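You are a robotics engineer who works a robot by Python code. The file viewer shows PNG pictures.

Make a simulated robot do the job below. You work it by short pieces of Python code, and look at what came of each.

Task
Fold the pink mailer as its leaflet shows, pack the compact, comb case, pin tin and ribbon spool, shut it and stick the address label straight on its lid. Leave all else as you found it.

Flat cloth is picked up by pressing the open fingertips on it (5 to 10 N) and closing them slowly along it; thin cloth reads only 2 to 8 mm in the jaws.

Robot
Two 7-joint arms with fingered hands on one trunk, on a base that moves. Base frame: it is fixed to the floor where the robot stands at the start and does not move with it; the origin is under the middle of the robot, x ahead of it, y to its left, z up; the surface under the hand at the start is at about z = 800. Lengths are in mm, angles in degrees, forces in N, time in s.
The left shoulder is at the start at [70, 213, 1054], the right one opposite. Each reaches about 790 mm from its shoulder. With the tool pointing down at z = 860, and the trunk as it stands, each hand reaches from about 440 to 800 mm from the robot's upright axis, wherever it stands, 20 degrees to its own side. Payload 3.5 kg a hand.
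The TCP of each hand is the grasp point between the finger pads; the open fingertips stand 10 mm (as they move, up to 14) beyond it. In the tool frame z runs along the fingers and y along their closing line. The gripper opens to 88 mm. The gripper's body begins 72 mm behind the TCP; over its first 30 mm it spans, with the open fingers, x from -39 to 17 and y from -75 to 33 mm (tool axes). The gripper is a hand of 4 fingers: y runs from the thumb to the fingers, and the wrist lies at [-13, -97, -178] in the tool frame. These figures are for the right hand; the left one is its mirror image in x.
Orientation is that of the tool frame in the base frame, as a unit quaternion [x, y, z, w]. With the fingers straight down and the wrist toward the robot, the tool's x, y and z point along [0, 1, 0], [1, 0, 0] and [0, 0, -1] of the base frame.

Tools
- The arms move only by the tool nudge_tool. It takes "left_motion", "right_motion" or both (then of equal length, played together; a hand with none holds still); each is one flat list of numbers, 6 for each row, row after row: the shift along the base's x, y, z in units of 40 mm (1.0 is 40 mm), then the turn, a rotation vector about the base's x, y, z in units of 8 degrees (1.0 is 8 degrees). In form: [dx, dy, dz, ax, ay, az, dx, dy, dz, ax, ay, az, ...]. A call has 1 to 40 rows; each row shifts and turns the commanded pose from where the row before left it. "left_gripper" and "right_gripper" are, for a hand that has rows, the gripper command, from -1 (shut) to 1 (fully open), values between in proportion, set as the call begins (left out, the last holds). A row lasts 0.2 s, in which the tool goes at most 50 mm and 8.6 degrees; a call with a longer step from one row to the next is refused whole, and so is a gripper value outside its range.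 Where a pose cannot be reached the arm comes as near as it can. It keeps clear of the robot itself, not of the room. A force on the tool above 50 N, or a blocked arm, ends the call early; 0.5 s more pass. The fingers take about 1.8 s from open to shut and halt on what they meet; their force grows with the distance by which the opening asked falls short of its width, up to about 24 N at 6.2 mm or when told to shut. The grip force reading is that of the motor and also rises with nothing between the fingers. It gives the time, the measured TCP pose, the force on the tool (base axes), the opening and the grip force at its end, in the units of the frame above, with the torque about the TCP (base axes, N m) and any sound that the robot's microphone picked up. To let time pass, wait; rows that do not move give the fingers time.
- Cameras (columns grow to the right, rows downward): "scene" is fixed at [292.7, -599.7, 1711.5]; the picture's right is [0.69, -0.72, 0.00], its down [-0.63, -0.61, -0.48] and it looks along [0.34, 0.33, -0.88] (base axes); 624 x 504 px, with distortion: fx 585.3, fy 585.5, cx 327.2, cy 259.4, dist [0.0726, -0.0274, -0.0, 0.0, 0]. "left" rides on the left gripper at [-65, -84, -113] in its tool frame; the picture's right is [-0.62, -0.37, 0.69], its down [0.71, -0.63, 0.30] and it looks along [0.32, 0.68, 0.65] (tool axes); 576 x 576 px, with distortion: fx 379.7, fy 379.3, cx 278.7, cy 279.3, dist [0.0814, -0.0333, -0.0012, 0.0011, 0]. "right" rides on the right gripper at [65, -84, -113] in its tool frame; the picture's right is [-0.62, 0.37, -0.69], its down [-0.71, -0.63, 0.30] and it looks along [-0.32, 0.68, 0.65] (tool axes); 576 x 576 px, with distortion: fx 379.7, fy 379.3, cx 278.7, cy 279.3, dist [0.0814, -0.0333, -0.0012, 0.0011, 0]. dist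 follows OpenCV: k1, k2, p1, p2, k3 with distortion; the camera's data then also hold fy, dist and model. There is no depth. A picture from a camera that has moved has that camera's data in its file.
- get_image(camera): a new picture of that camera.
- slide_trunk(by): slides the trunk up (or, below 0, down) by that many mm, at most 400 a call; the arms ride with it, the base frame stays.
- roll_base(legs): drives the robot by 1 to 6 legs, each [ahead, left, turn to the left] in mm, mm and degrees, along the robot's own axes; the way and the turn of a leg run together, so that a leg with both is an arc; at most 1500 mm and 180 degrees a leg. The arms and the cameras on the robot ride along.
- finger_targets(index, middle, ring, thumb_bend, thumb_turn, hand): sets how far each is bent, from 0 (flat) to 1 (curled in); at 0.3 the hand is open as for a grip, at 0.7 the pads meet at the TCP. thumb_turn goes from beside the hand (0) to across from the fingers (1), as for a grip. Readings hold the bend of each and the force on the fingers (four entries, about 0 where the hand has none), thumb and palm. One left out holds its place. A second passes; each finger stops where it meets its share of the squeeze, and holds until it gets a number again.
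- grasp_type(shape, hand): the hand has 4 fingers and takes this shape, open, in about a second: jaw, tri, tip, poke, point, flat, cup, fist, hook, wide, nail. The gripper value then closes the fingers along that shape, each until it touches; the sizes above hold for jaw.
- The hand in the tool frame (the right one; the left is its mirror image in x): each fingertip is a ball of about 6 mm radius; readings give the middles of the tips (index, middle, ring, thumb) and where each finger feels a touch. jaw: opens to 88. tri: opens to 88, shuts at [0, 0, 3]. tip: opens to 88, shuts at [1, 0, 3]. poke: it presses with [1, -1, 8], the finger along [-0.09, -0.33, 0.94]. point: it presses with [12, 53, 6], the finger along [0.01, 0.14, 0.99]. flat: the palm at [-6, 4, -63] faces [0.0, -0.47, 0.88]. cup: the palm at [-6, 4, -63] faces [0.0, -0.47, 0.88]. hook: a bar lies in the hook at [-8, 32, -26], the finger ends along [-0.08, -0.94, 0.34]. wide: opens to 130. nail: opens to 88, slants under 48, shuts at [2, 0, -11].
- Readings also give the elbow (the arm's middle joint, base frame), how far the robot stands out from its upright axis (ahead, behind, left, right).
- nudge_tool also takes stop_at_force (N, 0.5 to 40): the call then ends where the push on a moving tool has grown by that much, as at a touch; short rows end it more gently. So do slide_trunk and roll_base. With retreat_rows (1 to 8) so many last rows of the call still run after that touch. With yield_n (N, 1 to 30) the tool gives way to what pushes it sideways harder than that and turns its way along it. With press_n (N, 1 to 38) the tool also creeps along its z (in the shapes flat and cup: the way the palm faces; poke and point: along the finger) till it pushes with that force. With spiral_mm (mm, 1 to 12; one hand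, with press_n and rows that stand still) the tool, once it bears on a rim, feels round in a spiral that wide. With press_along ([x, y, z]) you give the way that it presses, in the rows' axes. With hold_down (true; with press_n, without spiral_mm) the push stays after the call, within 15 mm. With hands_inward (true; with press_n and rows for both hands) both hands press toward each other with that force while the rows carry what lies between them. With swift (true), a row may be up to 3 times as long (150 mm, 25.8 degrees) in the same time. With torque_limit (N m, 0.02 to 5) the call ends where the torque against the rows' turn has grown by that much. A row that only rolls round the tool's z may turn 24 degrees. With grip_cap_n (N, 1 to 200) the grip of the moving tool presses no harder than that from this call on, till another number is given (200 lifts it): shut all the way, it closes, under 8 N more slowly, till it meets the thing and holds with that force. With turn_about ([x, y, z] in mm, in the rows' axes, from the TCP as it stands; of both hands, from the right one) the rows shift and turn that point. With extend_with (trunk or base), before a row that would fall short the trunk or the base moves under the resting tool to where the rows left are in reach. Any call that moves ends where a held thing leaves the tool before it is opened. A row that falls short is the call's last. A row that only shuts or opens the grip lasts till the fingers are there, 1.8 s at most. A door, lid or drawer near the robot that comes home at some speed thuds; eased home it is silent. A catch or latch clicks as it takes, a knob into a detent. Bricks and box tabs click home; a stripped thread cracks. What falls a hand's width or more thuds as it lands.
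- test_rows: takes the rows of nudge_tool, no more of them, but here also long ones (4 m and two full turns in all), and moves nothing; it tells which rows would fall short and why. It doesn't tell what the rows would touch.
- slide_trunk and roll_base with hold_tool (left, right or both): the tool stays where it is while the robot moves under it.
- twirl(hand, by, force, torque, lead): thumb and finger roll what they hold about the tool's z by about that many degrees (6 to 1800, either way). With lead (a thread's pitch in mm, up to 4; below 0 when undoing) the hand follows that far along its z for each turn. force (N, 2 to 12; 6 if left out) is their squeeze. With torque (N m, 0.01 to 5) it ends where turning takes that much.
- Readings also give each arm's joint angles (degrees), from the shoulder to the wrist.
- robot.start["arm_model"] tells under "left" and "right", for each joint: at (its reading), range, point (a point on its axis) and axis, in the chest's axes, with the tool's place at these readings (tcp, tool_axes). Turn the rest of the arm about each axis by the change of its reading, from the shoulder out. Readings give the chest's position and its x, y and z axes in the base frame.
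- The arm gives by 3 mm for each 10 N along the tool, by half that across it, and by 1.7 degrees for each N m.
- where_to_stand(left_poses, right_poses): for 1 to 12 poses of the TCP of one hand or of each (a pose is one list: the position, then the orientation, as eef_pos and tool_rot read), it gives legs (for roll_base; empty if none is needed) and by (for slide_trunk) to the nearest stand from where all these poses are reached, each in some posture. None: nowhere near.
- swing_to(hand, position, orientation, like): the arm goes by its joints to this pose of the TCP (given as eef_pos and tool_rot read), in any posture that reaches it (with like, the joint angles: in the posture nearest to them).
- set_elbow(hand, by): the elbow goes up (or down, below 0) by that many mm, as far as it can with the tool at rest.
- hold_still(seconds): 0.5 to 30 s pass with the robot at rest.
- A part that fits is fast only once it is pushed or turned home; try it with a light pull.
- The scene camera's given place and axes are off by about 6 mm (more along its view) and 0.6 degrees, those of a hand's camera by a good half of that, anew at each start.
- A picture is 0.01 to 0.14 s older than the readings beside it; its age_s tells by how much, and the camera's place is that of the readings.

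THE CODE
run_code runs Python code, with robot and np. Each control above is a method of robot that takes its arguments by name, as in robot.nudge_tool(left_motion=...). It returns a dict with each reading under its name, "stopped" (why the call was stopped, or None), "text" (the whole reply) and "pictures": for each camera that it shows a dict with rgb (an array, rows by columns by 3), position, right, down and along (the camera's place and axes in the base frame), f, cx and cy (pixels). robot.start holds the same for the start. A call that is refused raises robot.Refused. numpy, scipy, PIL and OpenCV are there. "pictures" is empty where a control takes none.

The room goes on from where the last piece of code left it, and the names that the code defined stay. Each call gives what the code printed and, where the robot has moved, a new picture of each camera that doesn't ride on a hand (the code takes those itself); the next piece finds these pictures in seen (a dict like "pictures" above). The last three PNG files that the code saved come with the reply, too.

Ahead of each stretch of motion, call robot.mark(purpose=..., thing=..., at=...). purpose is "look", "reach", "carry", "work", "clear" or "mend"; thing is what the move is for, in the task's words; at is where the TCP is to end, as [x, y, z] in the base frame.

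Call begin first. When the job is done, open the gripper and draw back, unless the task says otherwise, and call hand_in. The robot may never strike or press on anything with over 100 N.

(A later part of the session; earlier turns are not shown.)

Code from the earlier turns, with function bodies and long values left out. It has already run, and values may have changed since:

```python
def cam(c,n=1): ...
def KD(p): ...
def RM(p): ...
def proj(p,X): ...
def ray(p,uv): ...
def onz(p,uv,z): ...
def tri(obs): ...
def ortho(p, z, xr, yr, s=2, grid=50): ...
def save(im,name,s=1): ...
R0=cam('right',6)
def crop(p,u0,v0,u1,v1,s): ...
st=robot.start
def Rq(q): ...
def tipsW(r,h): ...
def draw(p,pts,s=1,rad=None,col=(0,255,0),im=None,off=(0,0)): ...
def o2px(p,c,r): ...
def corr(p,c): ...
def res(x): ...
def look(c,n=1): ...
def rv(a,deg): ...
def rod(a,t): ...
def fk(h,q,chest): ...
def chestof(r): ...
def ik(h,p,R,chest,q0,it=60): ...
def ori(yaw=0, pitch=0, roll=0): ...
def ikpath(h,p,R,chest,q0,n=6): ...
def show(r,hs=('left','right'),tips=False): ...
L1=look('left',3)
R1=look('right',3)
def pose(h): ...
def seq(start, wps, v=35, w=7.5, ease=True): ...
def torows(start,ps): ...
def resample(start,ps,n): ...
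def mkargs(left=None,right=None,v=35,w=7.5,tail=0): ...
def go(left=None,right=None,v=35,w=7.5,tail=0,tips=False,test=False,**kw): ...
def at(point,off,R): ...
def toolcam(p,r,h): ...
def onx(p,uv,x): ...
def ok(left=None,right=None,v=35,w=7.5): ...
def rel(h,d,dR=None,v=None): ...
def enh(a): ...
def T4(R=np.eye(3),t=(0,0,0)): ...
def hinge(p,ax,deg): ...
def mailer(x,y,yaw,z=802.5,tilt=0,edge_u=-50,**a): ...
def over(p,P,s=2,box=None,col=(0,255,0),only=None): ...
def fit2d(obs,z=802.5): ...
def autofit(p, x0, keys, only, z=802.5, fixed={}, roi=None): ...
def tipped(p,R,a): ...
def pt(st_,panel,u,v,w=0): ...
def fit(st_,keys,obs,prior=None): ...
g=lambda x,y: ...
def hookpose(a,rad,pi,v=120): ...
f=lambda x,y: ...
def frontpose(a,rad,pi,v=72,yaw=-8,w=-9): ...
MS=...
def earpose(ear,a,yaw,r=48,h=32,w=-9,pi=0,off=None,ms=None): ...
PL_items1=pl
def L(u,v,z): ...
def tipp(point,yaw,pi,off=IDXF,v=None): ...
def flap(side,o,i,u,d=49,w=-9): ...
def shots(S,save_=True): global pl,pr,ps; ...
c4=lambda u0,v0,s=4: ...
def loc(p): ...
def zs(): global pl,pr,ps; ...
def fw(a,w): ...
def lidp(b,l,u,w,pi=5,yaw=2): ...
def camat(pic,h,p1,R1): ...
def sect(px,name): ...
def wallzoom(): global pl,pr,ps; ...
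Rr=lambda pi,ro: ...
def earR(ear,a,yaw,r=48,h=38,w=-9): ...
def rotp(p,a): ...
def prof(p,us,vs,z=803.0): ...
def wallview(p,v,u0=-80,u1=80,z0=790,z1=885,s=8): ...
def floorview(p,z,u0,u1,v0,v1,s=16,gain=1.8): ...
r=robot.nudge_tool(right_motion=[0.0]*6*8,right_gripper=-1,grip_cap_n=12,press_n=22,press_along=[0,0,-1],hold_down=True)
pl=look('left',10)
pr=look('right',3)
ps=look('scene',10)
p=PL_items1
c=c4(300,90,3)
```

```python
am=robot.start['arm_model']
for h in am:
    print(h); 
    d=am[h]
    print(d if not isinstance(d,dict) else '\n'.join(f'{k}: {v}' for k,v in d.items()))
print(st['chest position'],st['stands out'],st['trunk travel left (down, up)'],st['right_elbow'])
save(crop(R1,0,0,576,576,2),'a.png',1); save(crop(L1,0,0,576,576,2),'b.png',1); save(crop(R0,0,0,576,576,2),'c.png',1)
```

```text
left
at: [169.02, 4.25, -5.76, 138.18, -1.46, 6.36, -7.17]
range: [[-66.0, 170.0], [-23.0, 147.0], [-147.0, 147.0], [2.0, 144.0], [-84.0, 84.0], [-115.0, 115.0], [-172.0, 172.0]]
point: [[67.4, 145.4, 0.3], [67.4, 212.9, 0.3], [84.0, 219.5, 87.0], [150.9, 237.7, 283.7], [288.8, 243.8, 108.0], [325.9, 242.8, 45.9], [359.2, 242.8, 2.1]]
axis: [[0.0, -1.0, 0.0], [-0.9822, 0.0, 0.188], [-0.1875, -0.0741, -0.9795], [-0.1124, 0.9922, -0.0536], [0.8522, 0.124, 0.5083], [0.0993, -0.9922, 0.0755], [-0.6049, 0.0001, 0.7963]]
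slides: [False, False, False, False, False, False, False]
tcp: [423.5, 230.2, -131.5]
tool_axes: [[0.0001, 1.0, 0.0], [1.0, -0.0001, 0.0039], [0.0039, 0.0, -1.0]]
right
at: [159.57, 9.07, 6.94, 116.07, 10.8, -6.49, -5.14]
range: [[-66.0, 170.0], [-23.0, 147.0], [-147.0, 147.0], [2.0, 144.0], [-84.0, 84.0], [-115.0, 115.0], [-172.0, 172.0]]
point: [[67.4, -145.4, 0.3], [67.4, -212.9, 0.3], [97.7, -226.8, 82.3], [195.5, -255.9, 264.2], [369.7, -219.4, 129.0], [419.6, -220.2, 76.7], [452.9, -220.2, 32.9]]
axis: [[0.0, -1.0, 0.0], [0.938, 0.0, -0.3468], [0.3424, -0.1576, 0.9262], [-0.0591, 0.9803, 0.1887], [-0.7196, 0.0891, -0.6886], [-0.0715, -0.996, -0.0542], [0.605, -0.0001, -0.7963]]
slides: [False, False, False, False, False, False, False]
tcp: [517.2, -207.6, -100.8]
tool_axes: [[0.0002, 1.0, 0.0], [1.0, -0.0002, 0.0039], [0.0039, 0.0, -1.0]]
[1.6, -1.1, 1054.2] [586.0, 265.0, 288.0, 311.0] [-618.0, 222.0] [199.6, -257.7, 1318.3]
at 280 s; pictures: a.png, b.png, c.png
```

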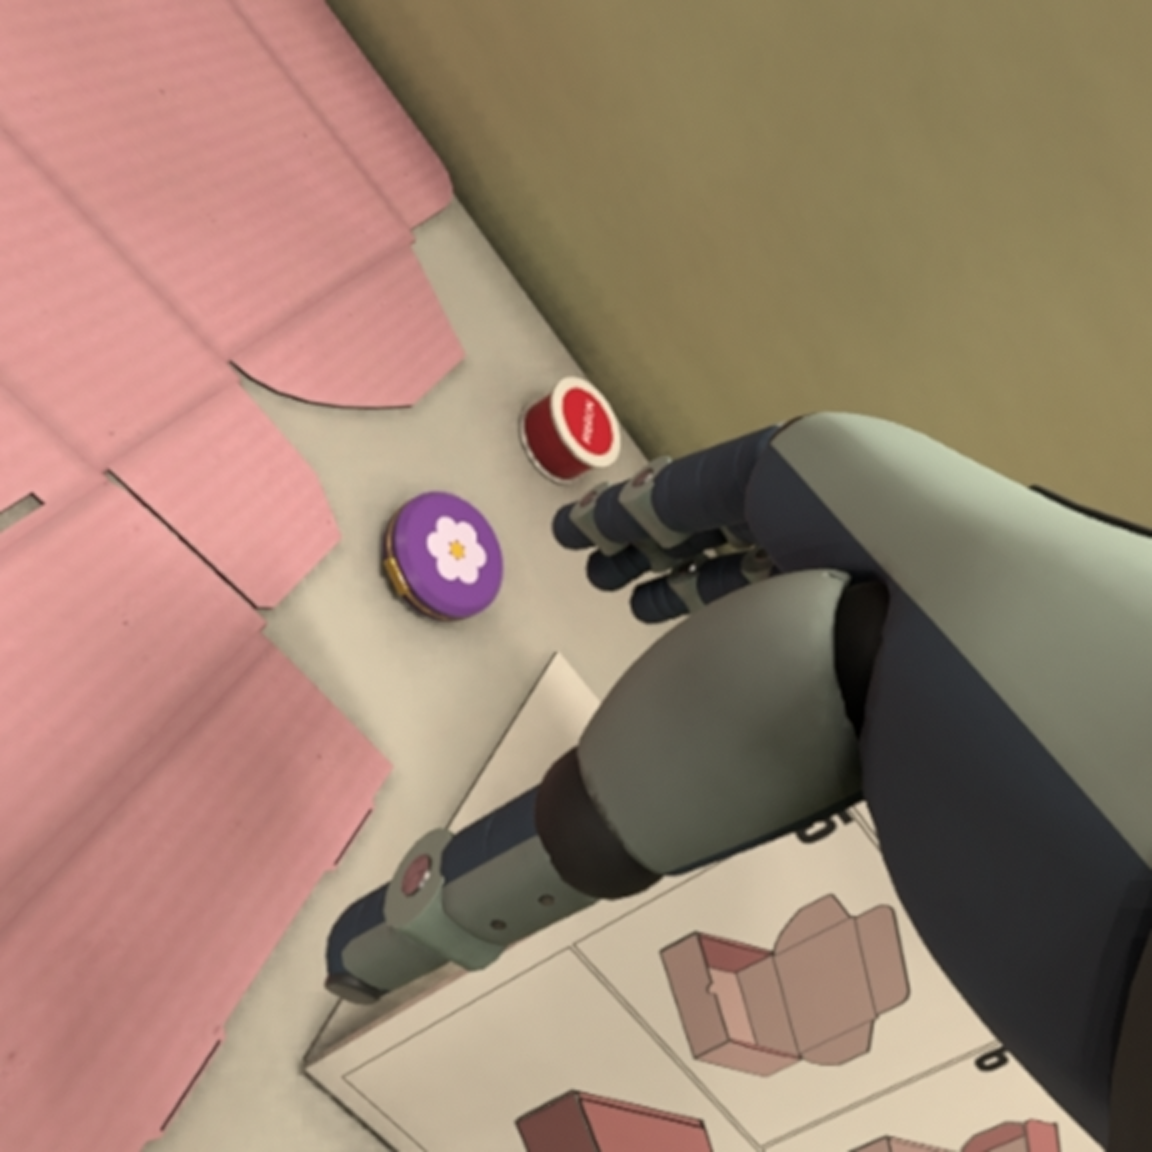

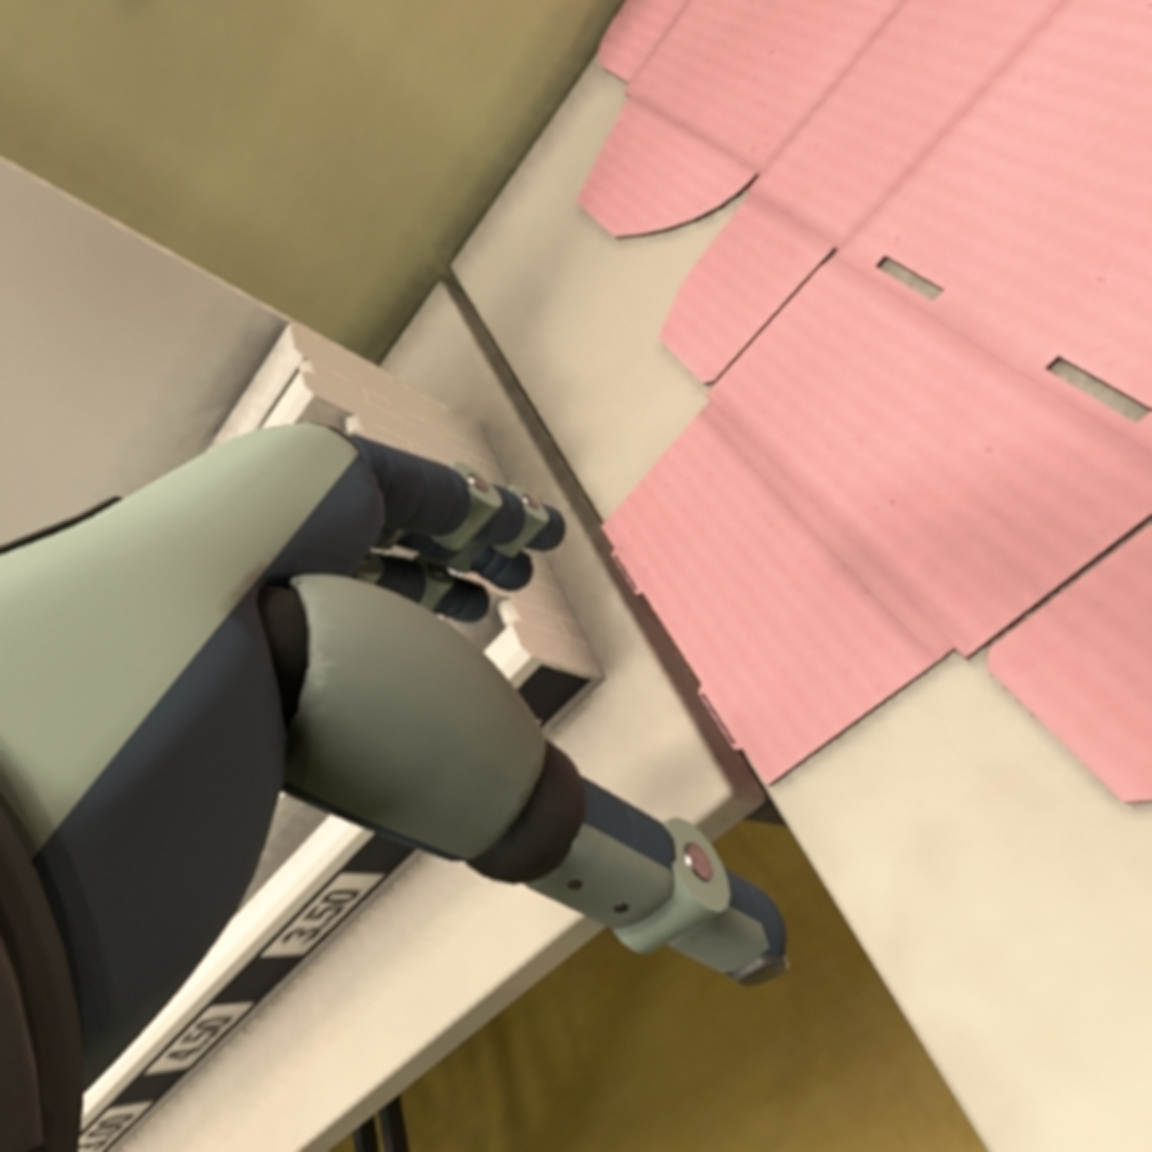

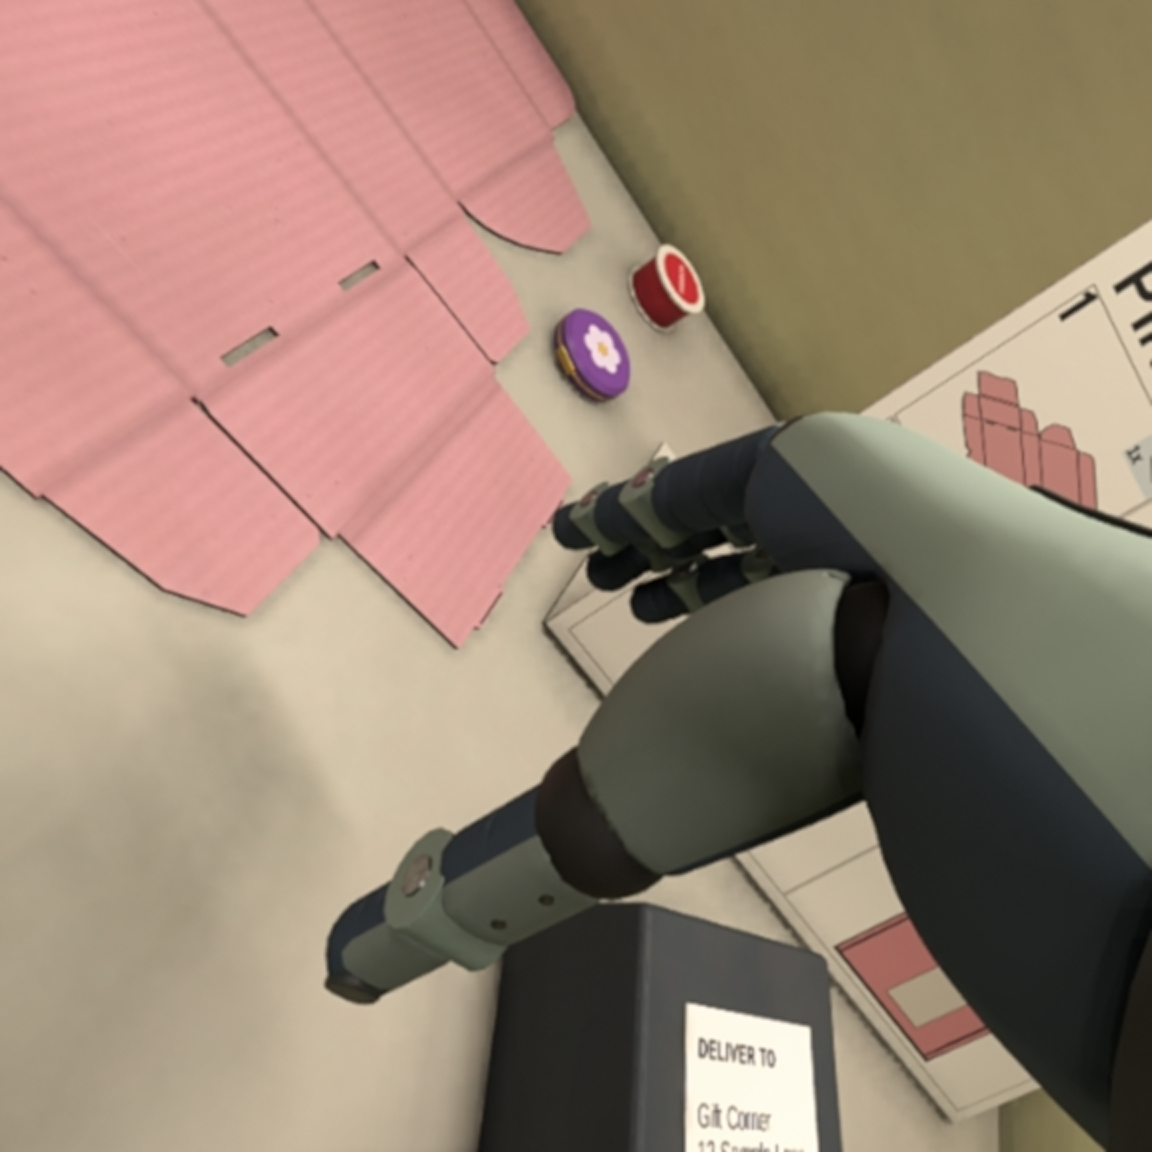

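```python
d=np.array([62,80,0.])
prof_=np.array([0.08,0.17,0.25,0.25,0.17,0.08])
def rowsfor(up):
    R=[[0,0,up/2,0,0,0],[0,0,up/2,0,0,0]]+[[d[0]*k,d[1]*k,0,0,0,0] for k in prof_]+[[0,0,-2.0,0,0,0],[0]*6]
    R=np.array(R,float); R[:,:3]/=40; return R.ravel().tolist()
a=dict(left_motion=rowsfor(12),right_motion=rowsfor(11))
t=robot.test_rows(**a)['text']; print(t[:400])
if 'fall short' not in t:
    robot.mark(purpose='carry',thing='pink mailer',at=[538,-47,813])
    r=robot.nudge_tool(**a,left_gripper=-1,right_gripper=-1,grip_cap_n=6); show(r,tips=True)
MS.update(x=532,y=68,oR=90,iR=180,feR=90,beR=90,feL=90,beL=90,b=86)
shots(MS)
```

```text
every row is in reach
left fingertips at the last pose, as now bent (base frame): [[525.0, 175.0, 807.0], [538.0, 167.0, 806.0], [553.0, 172.0, 806.0], [530.0, 194.0, 804.0]]
right fingertips at the last pose, as now bent (base frame): [[534.0, -33.0, 808.0], [548.0, -32.0, 807.0], [562.0, -34.0, 810.0], [538.0, -51.0, 807.0]]
t 282.0 stopped: None
left [529.7 181.9 812. ] yaw/pitch/roll [-95.7   4.4 -10.5] F [-1.5, 3.1, 8.0] M [-0.15, -0.16, -0.01] w 15.6 ff [1.0, 4.4, 4.9, 0.0, 4.0, 0.1] q [  87.   19.   36.   37.   -4.  -74. -102.]
   bend [0.69, 0.64, 0.68, 0.64, 1.0] tips [[-5.0, 9.0, 1.9], [9.2, 14.2, 1.4], [22.2, 9.8, -1.1], [-1.2, -11.3, 1.7]] 
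   W [[523.7, 173.3, 811.7], [537.2, 166.8, 810.0], [550.8, 170.1, 809.8], [529.2, 193.1, 809.7]]
right [542.4 -48.7 812.8] yaw/pitch/roll [87.8 -0.1 -0.2] F [0.2, -3.8, 6.1] M [0.05, 0.03, 0.01] w 12.2 ff [4.2, 0.1, 0.6, 0.0, 5.4, 0.0] q [ 97.   9.  30.  60.  -8. -40. -87.]
   bend [0.62, 0.6, 0.62, 0.72, 1.0] tips [[5.3, 15.9, 2.2], [-7.6, 18.1, 2.2], [-23.1, 15.2, 0.0], [0.0, -4.2, 2.1]] 
   W [[537.7, -32.6, 810.5], [550.7, -30.9, 810.6], [566.1, -34.4, 812.9], [542.2, -52.9, 810.7]]
   left_touch : [[-5.9, 4.1, 2.3], [12.6, 12.1, 8.1], [26.4, 7.7, 4.2], [0.9, -6.1, 1.8]]
   right_touch : [[8.4, 15.9, 9.4], None, [-23.1, 9.7, -0.3], [-0.1, 1.0, 1.6]]
   left joints allow a turn about the tool's z of : [0.0, -170.0]
   right joints allow a turn about the tool's z of : [140.0, -30.0]
   heard : click, click
   stops so far : 1, the hardest at 51 N
at 282 s; pictures: scene, a.png, b.png, c.png
```

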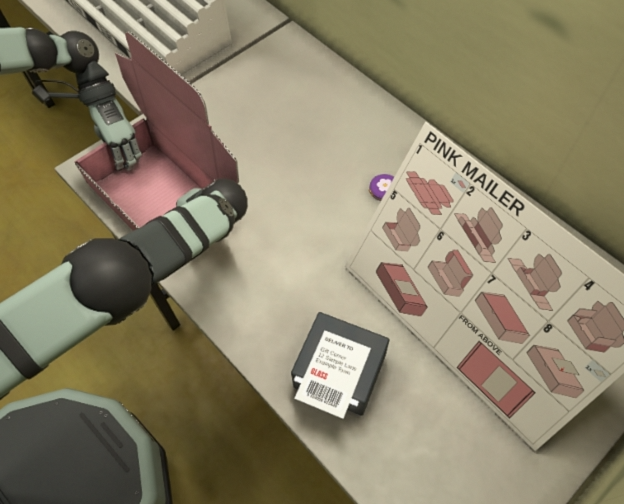

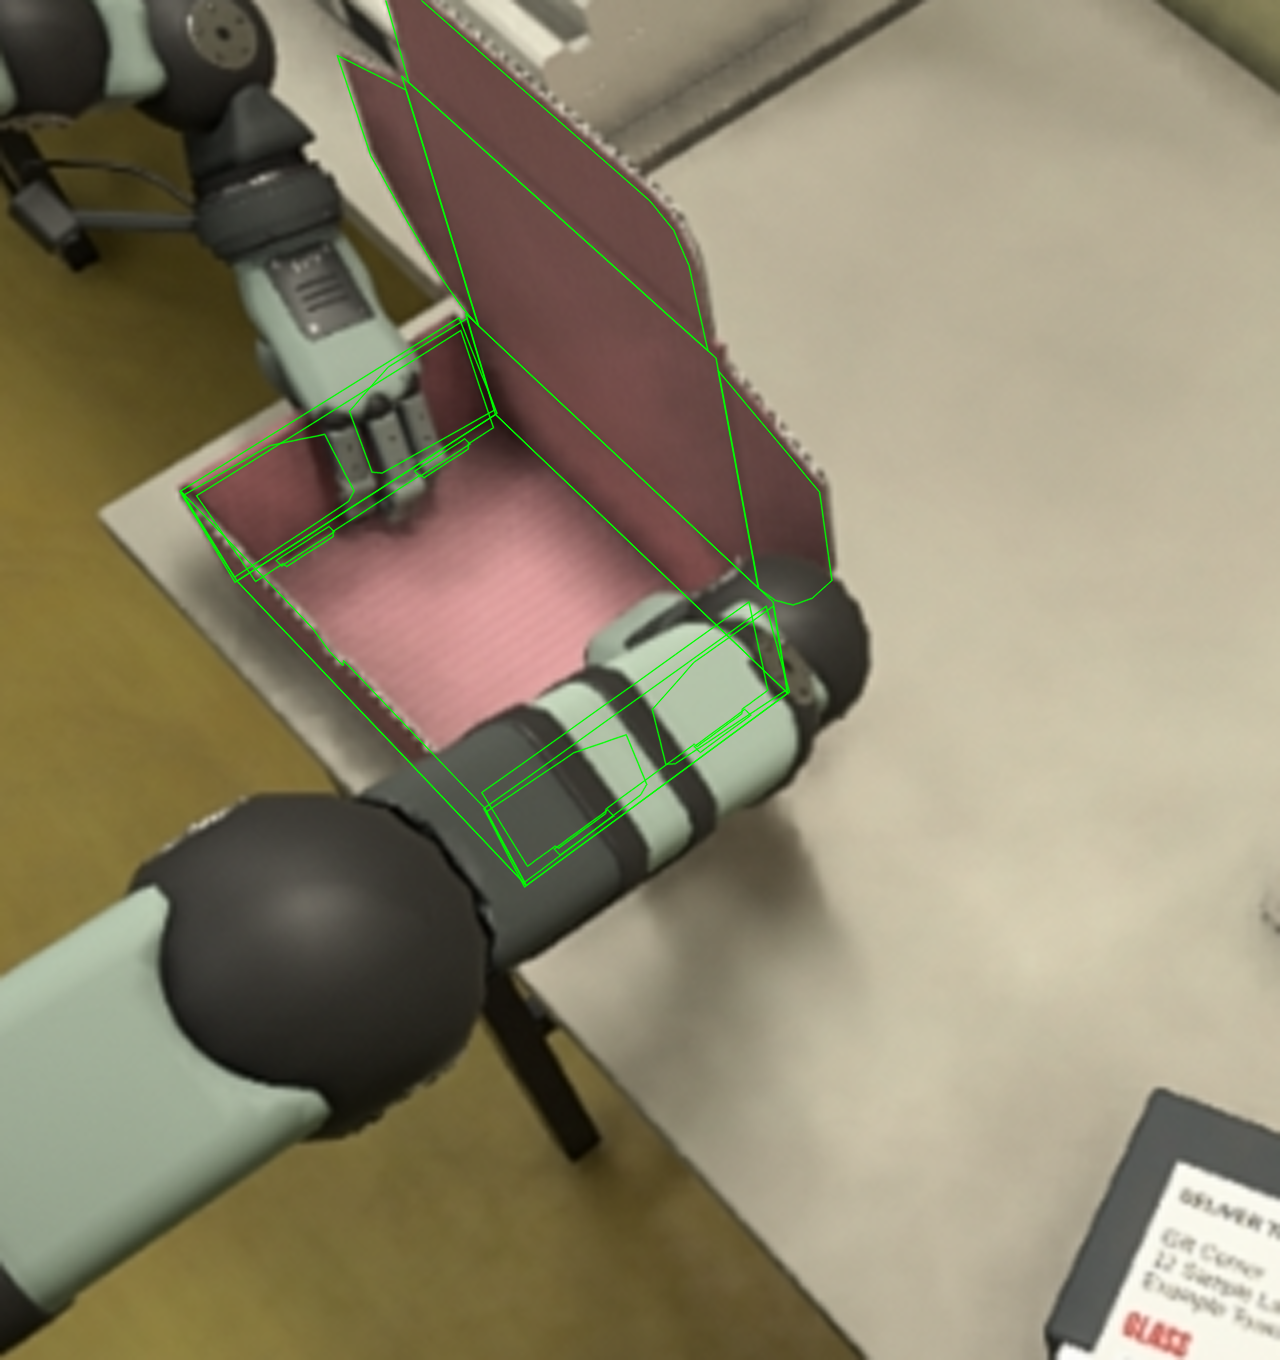

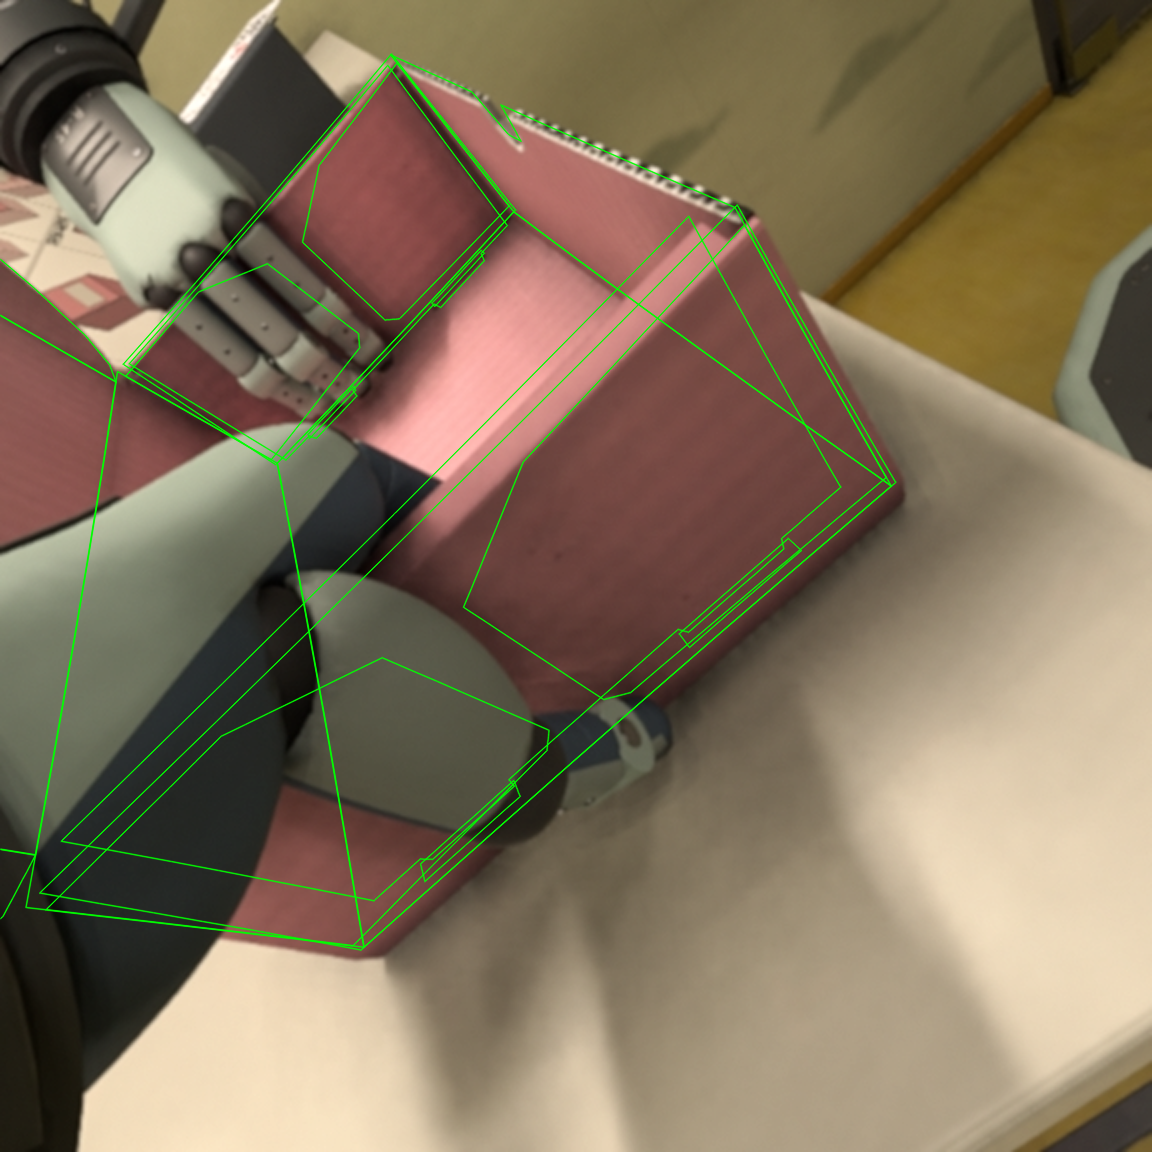

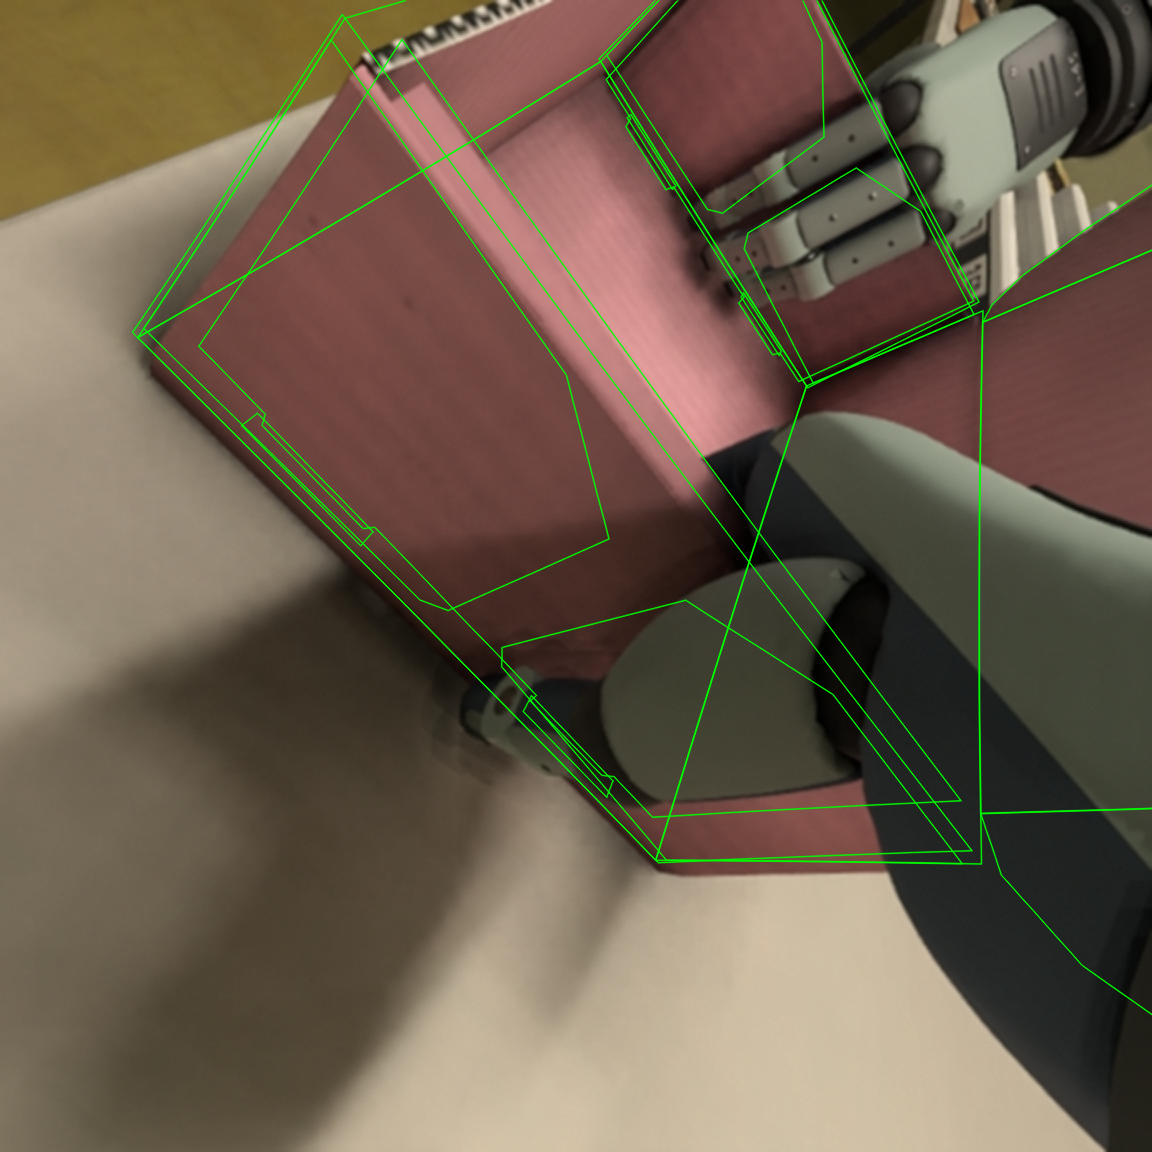

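```python
MS.update(x=534,y=68.3)
pl=look('left',20); pr=look('right',20)
save(wallview(pl,-108),'a.png',1); save(wallview(pr,108),'b.png',1)
```

```text
at 282 s; pictures: a.png, b.png
```

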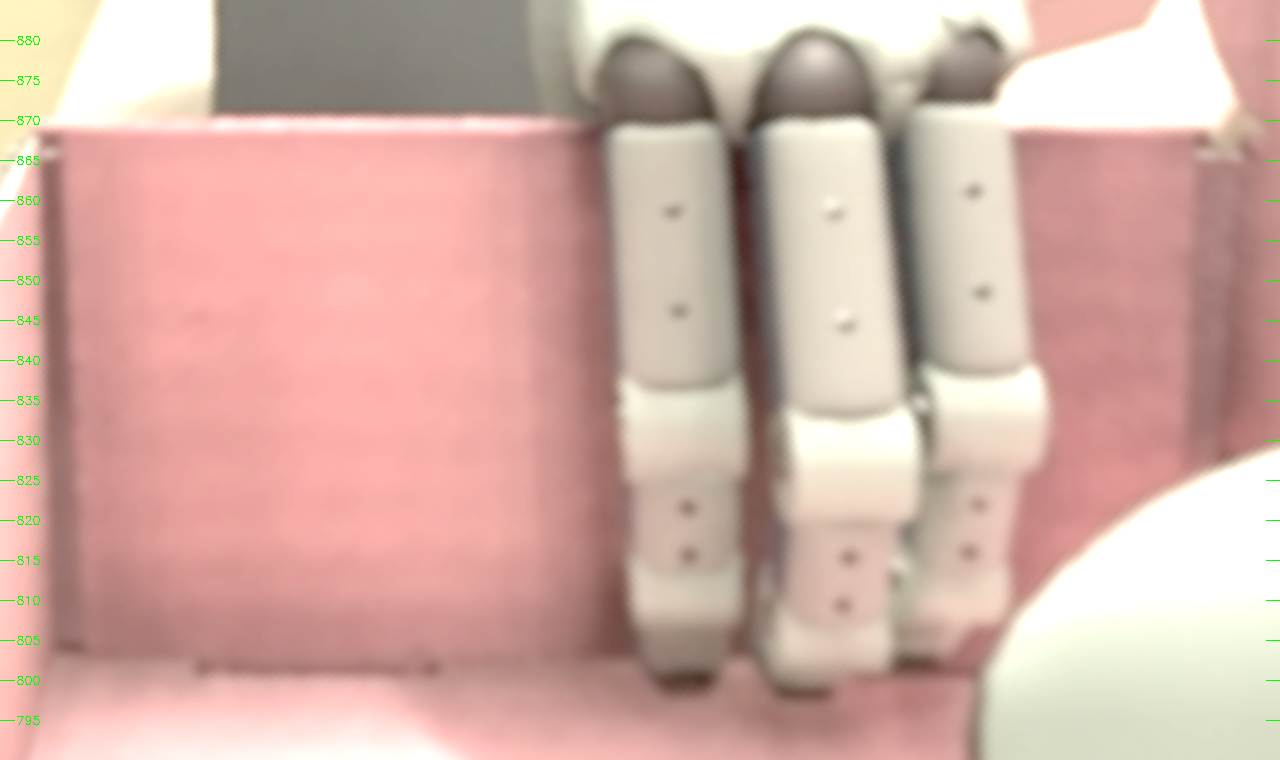

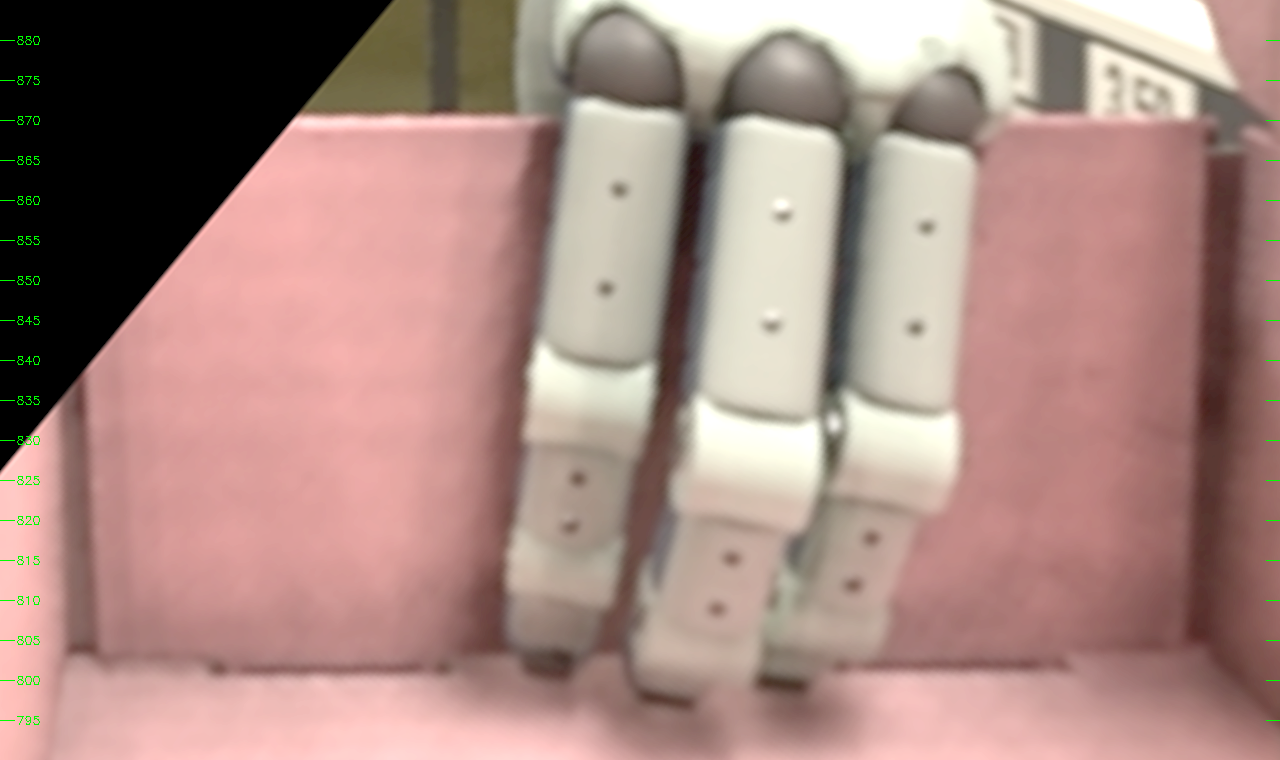

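```python
robot.mark(purpose='clear',thing='pink mailer',at=[540,-50,900])
rows=[0,0,1/40,0,0,0]*3+[0.0]*6*1
r=robot.nudge_tool(left_motion=rows,right_motion=rows,left_gripper=-0.2,right_gripper=-0.2,grip_cap_n=200); show(r,tips=True)
pl=look('left',20); pr=look('right',20)
save(wallview(pl,-108),'a.png',1); save(wallview(pr,108),'b.png',1)
```

```text
t 283.3 stopped: None
left [532.2 182.4 812.1] yaw/pitch/roll [-95.6   4.4 -10.6] F [0.6, 1.7, 4.9] M [-0.12, -0.03, 0.03] w 34.2 ff [0.0, 4.1, 0.7, 0.1, 0.0, 0.0] q [  87.   19.   36.   37.   -4.  -74. -102.]
   bend [0.55, 0.49, 0.52, 0.55, 1.0] tips [[-5.2, 23.0, 3.9], [8.9, 30.8, 2.5], [22.5, 26.0, -0.6], [-0.4, -22.5, 2.7]] 
   W [[524.5, 159.8, 811.0], [537.9, 150.8, 810.4], [552.2, 154.4, 810.5], [533.2, 204.6, 807.8]]
right [540.3 -47.5 812.6] yaw/pitch/roll [87.8 -0.1 -0.2] F [0.2, -1.3, 1.5] M [0.06, 0.0, -0.01] w 36.6 ff [1.6, 1.2, 0.0, 0.1, 0.1, 0.1] q [ 98.   9.  30.  61.  -8. -39. -87.]
   bend [0.52, 0.53, 0.54, 0.54, 1.0] tips [[5.3, 24.6, 2.6], [-9.3, 25.7, 3.1], [-23.4, 24.3, 0.8], [0.3, -23.4, 3.1]] 
   W [[535.9, -22.7, 809.9], [550.6, -22.2, 809.5], [564.6, -24.1, 811.8], [539.1, -70.9, 809.5]]
   left_touch : [None, [12.8, 29.1, 8.6], [25.1, 25.9, 6.4], None]
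   right_touch : [[8.3, 27.4, 9.6], [-5.7, 24.1, 9.6], None, None]
   left joints allow a turn about the tool's z of : [0.0, -170.0]
   right joints allow a turn about the tool's z of : [140.0, -30.0]
   stops so far : 1, the hardest at 51 N
at 283 s; pictures: scene, a.png, b.png
```

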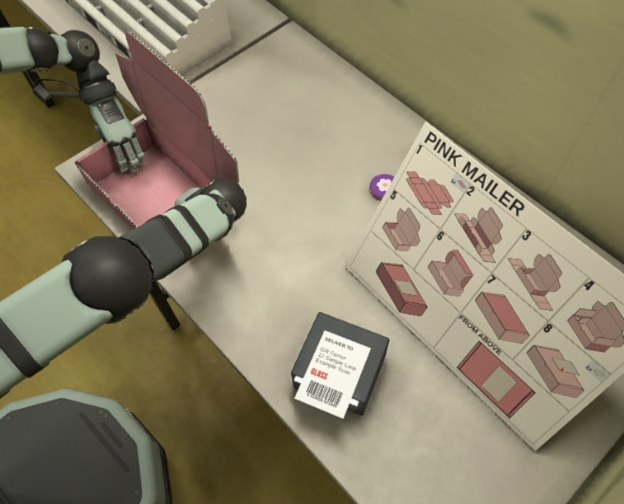

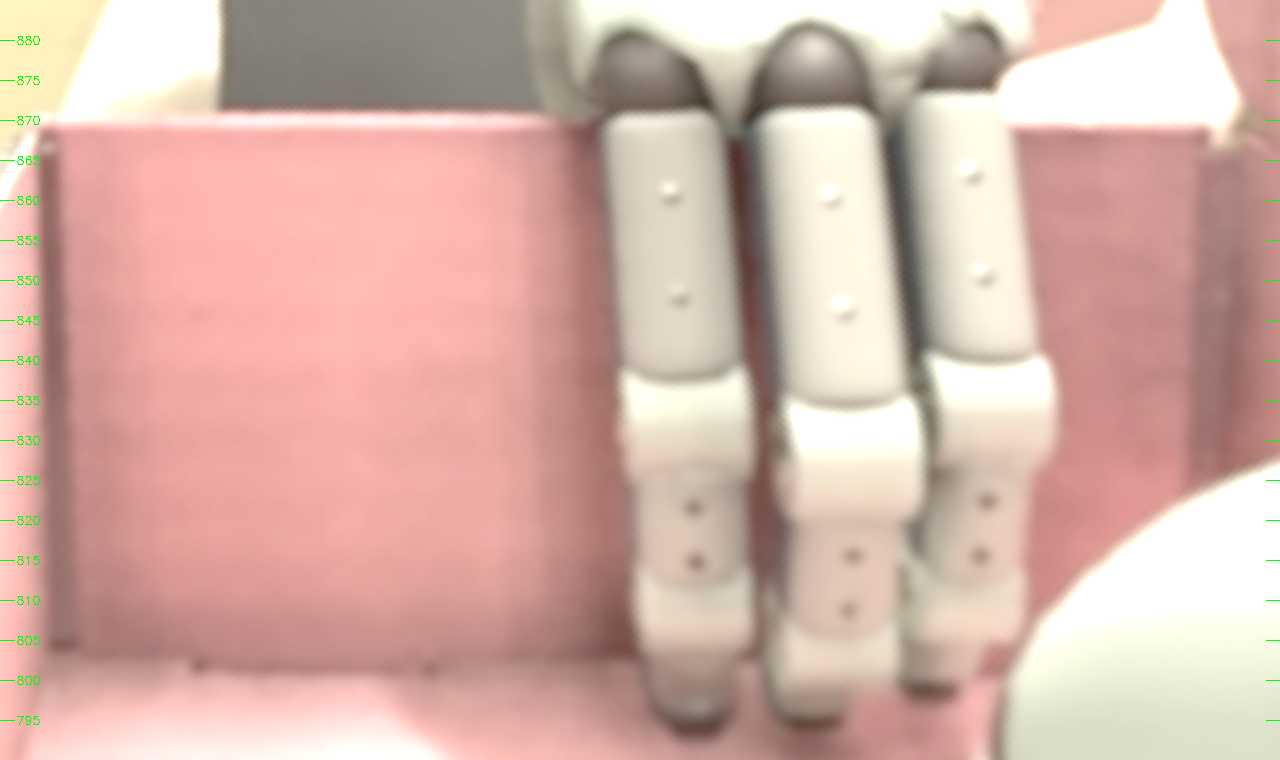

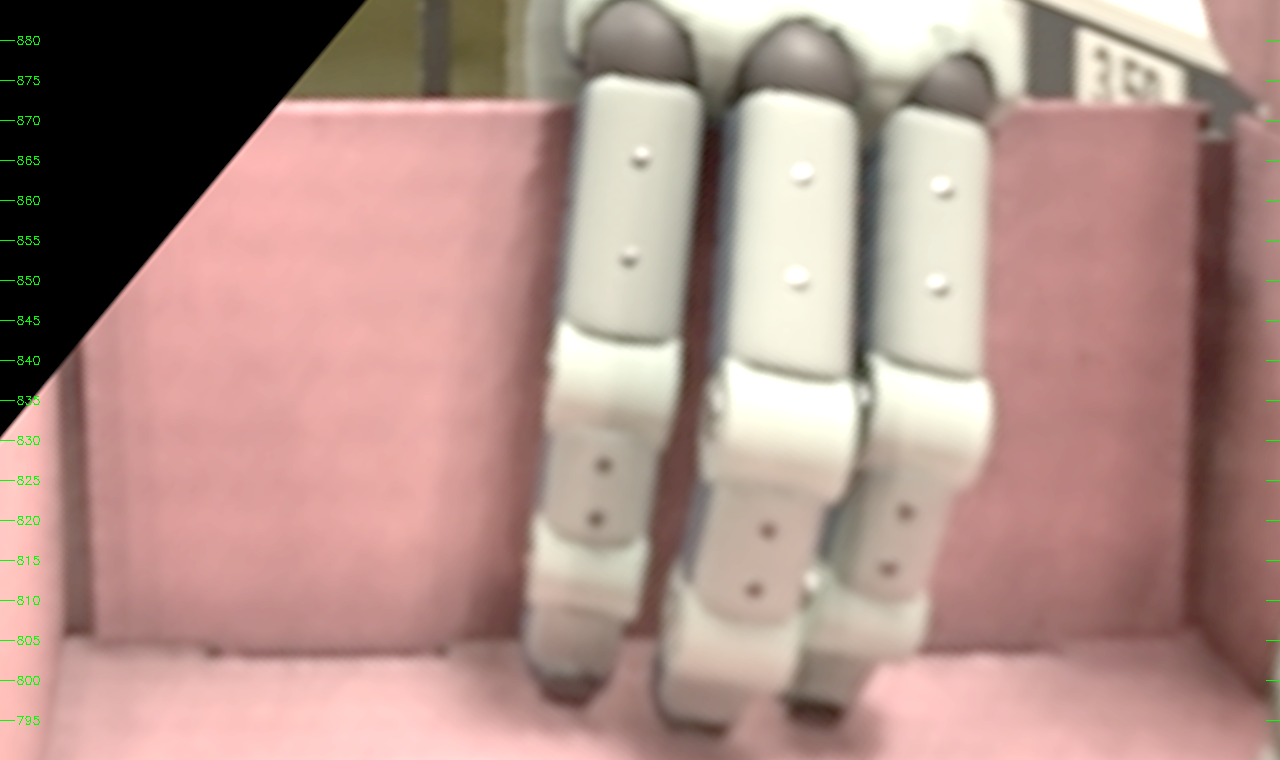

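```python
r=go(left=[(pose('left')[0]+[0,0,14],ori(-92.5,0,-3),4)],right=[rel('right',[0,0,50],v=25),rel('right',[-10,-5,105],v=30)],tips=False)
robot.mark(purpose='work',thing='pink mailer: press the left tabs fully home',at=[532,182,811])
r=robot.nudge_tool(left_motion=[0.0]*6,left_gripper=-1,grip_cap_n=14); show(r,('left',),tips=True)
r=robot.nudge_tool(left_motion=[0.0]*6*7,press_n=26,press_along=[0,0,-1]); show(r,('left',),tips=True)
pr=look('right',20); save(wallview(pr,108),'b.png',1); save(crop(pr,0,0,576,576,2),'a.png',1)
```

```text
t 285.2 stopped: None
left [530.9 182.7 824.2] yaw/pitch/roll [-92.5  -0.3  -3.4] F [0.2, 0.4, 0.0] M [-0.03, -0.03, -0.01] w 34.7 ff [0.1, 0.1, 0.0, 0.0, 0.0, 0.0] q [  99.   24.   29.   60.   -3.  -55. -103.]
right [527.  -51.6 917.1] yaw/pitch/roll [87.8 -0.2 -0.1] F [0.0, 0.3, -0.6] M [-0.05, 0.02, -0.04] w 35.0 ff [0.0, 0.0, 0.0, 0.0, 0.0, 0.0] q [115.  13.  29.  75.  -6. -41. -82.]
   left joints allow a turn about the tool's z of : [30.0, -180.0]
   right joints allow a turn about the tool's z of : [150.0, -60.0]
   stops so far : 1, the hardest at 51 N
t 287.3 stopped: None
left [530.8 182.6 824.1] yaw/pitch/roll [-92.4  -0.3  -3.6] F [-0.6, 0.9, 0.1] M [-0.04, 0.0, -0.01] w 1.1 ff [9.5, 2.1, 1.9, 0.1, 13.8, 0.0] q [  99.   24.   29.   60.   -3.  -55. -103.]
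   bend [0.67, 0.71, 0.71, 0.66, 1.0] tips [[-5.1, 4.6, 4.1], [8.8, 5.4, 2.3], [23.4, 2.8, 0.4], [-2.1, -11.8, 2.7]] 
   W [[525.3, 178.2, 820.3], [539.2, 176.9, 821.2], [554.0, 178.8, 822.2], [529.0, 194.5, 821.6]]
   left_mean force : [-0.07, -0.04, 0.37]
   left_touch : [[-6.4, 1.9, 3.6], [8.5, -0.7, 3.0], [22.7, -2.4, -0.7], [-1.0, -8.3, 2.8]]
   right_mean force : [0.0, 0.0, 0.03]
   left joints allow a turn about the tool's z of : [30.0, -180.0]
   stops so far : 1, the hardest at 51 N
t 289.0 stopped: None
left [531.4 180.8 812.9] yaw/pitch/roll [-92.5  -0.4  -3.2] F [-2.8, -0.9, 19.9] M [0.05, 0.05, -0.1] w 1.7 ff [15.0, 3.7, 1.9, 0.1, 16.4, 0.0] q [  97.   23.   29.   56.   -4.  -56. -103.]
   bend [0.68, 0.71, 0.71, 0.65, 1.0] tips [[-2.4, 4.0, 4.2], [8.8, 2.8, 1.2], [23.4, 2.8, 0.4], [-0.9, -11.3, 2.1]] 
   W [[528.6, 176.9, 808.8], [540.0, 177.6, 811.2], [554.6, 177.0, 811.2], [530.9, 192.1, 810.9]]
   left_mean force : [0.33, 1.37, 14.75]
   left_touch : [[-2.6, 2.0, 5.3], [8.7, -0.2, 2.2], [21.4, -3.3, 0.1], [-0.5, -8.4, 3.3]]
   right_mean force : [0.02, 0.04, -0.13]
   left joints allow a turn about the tool's z of : [30.0, -180.0]
   stops so far : 1, the hardest at 51 N
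at 289 s; pictures: scene, b.png, a.png
```

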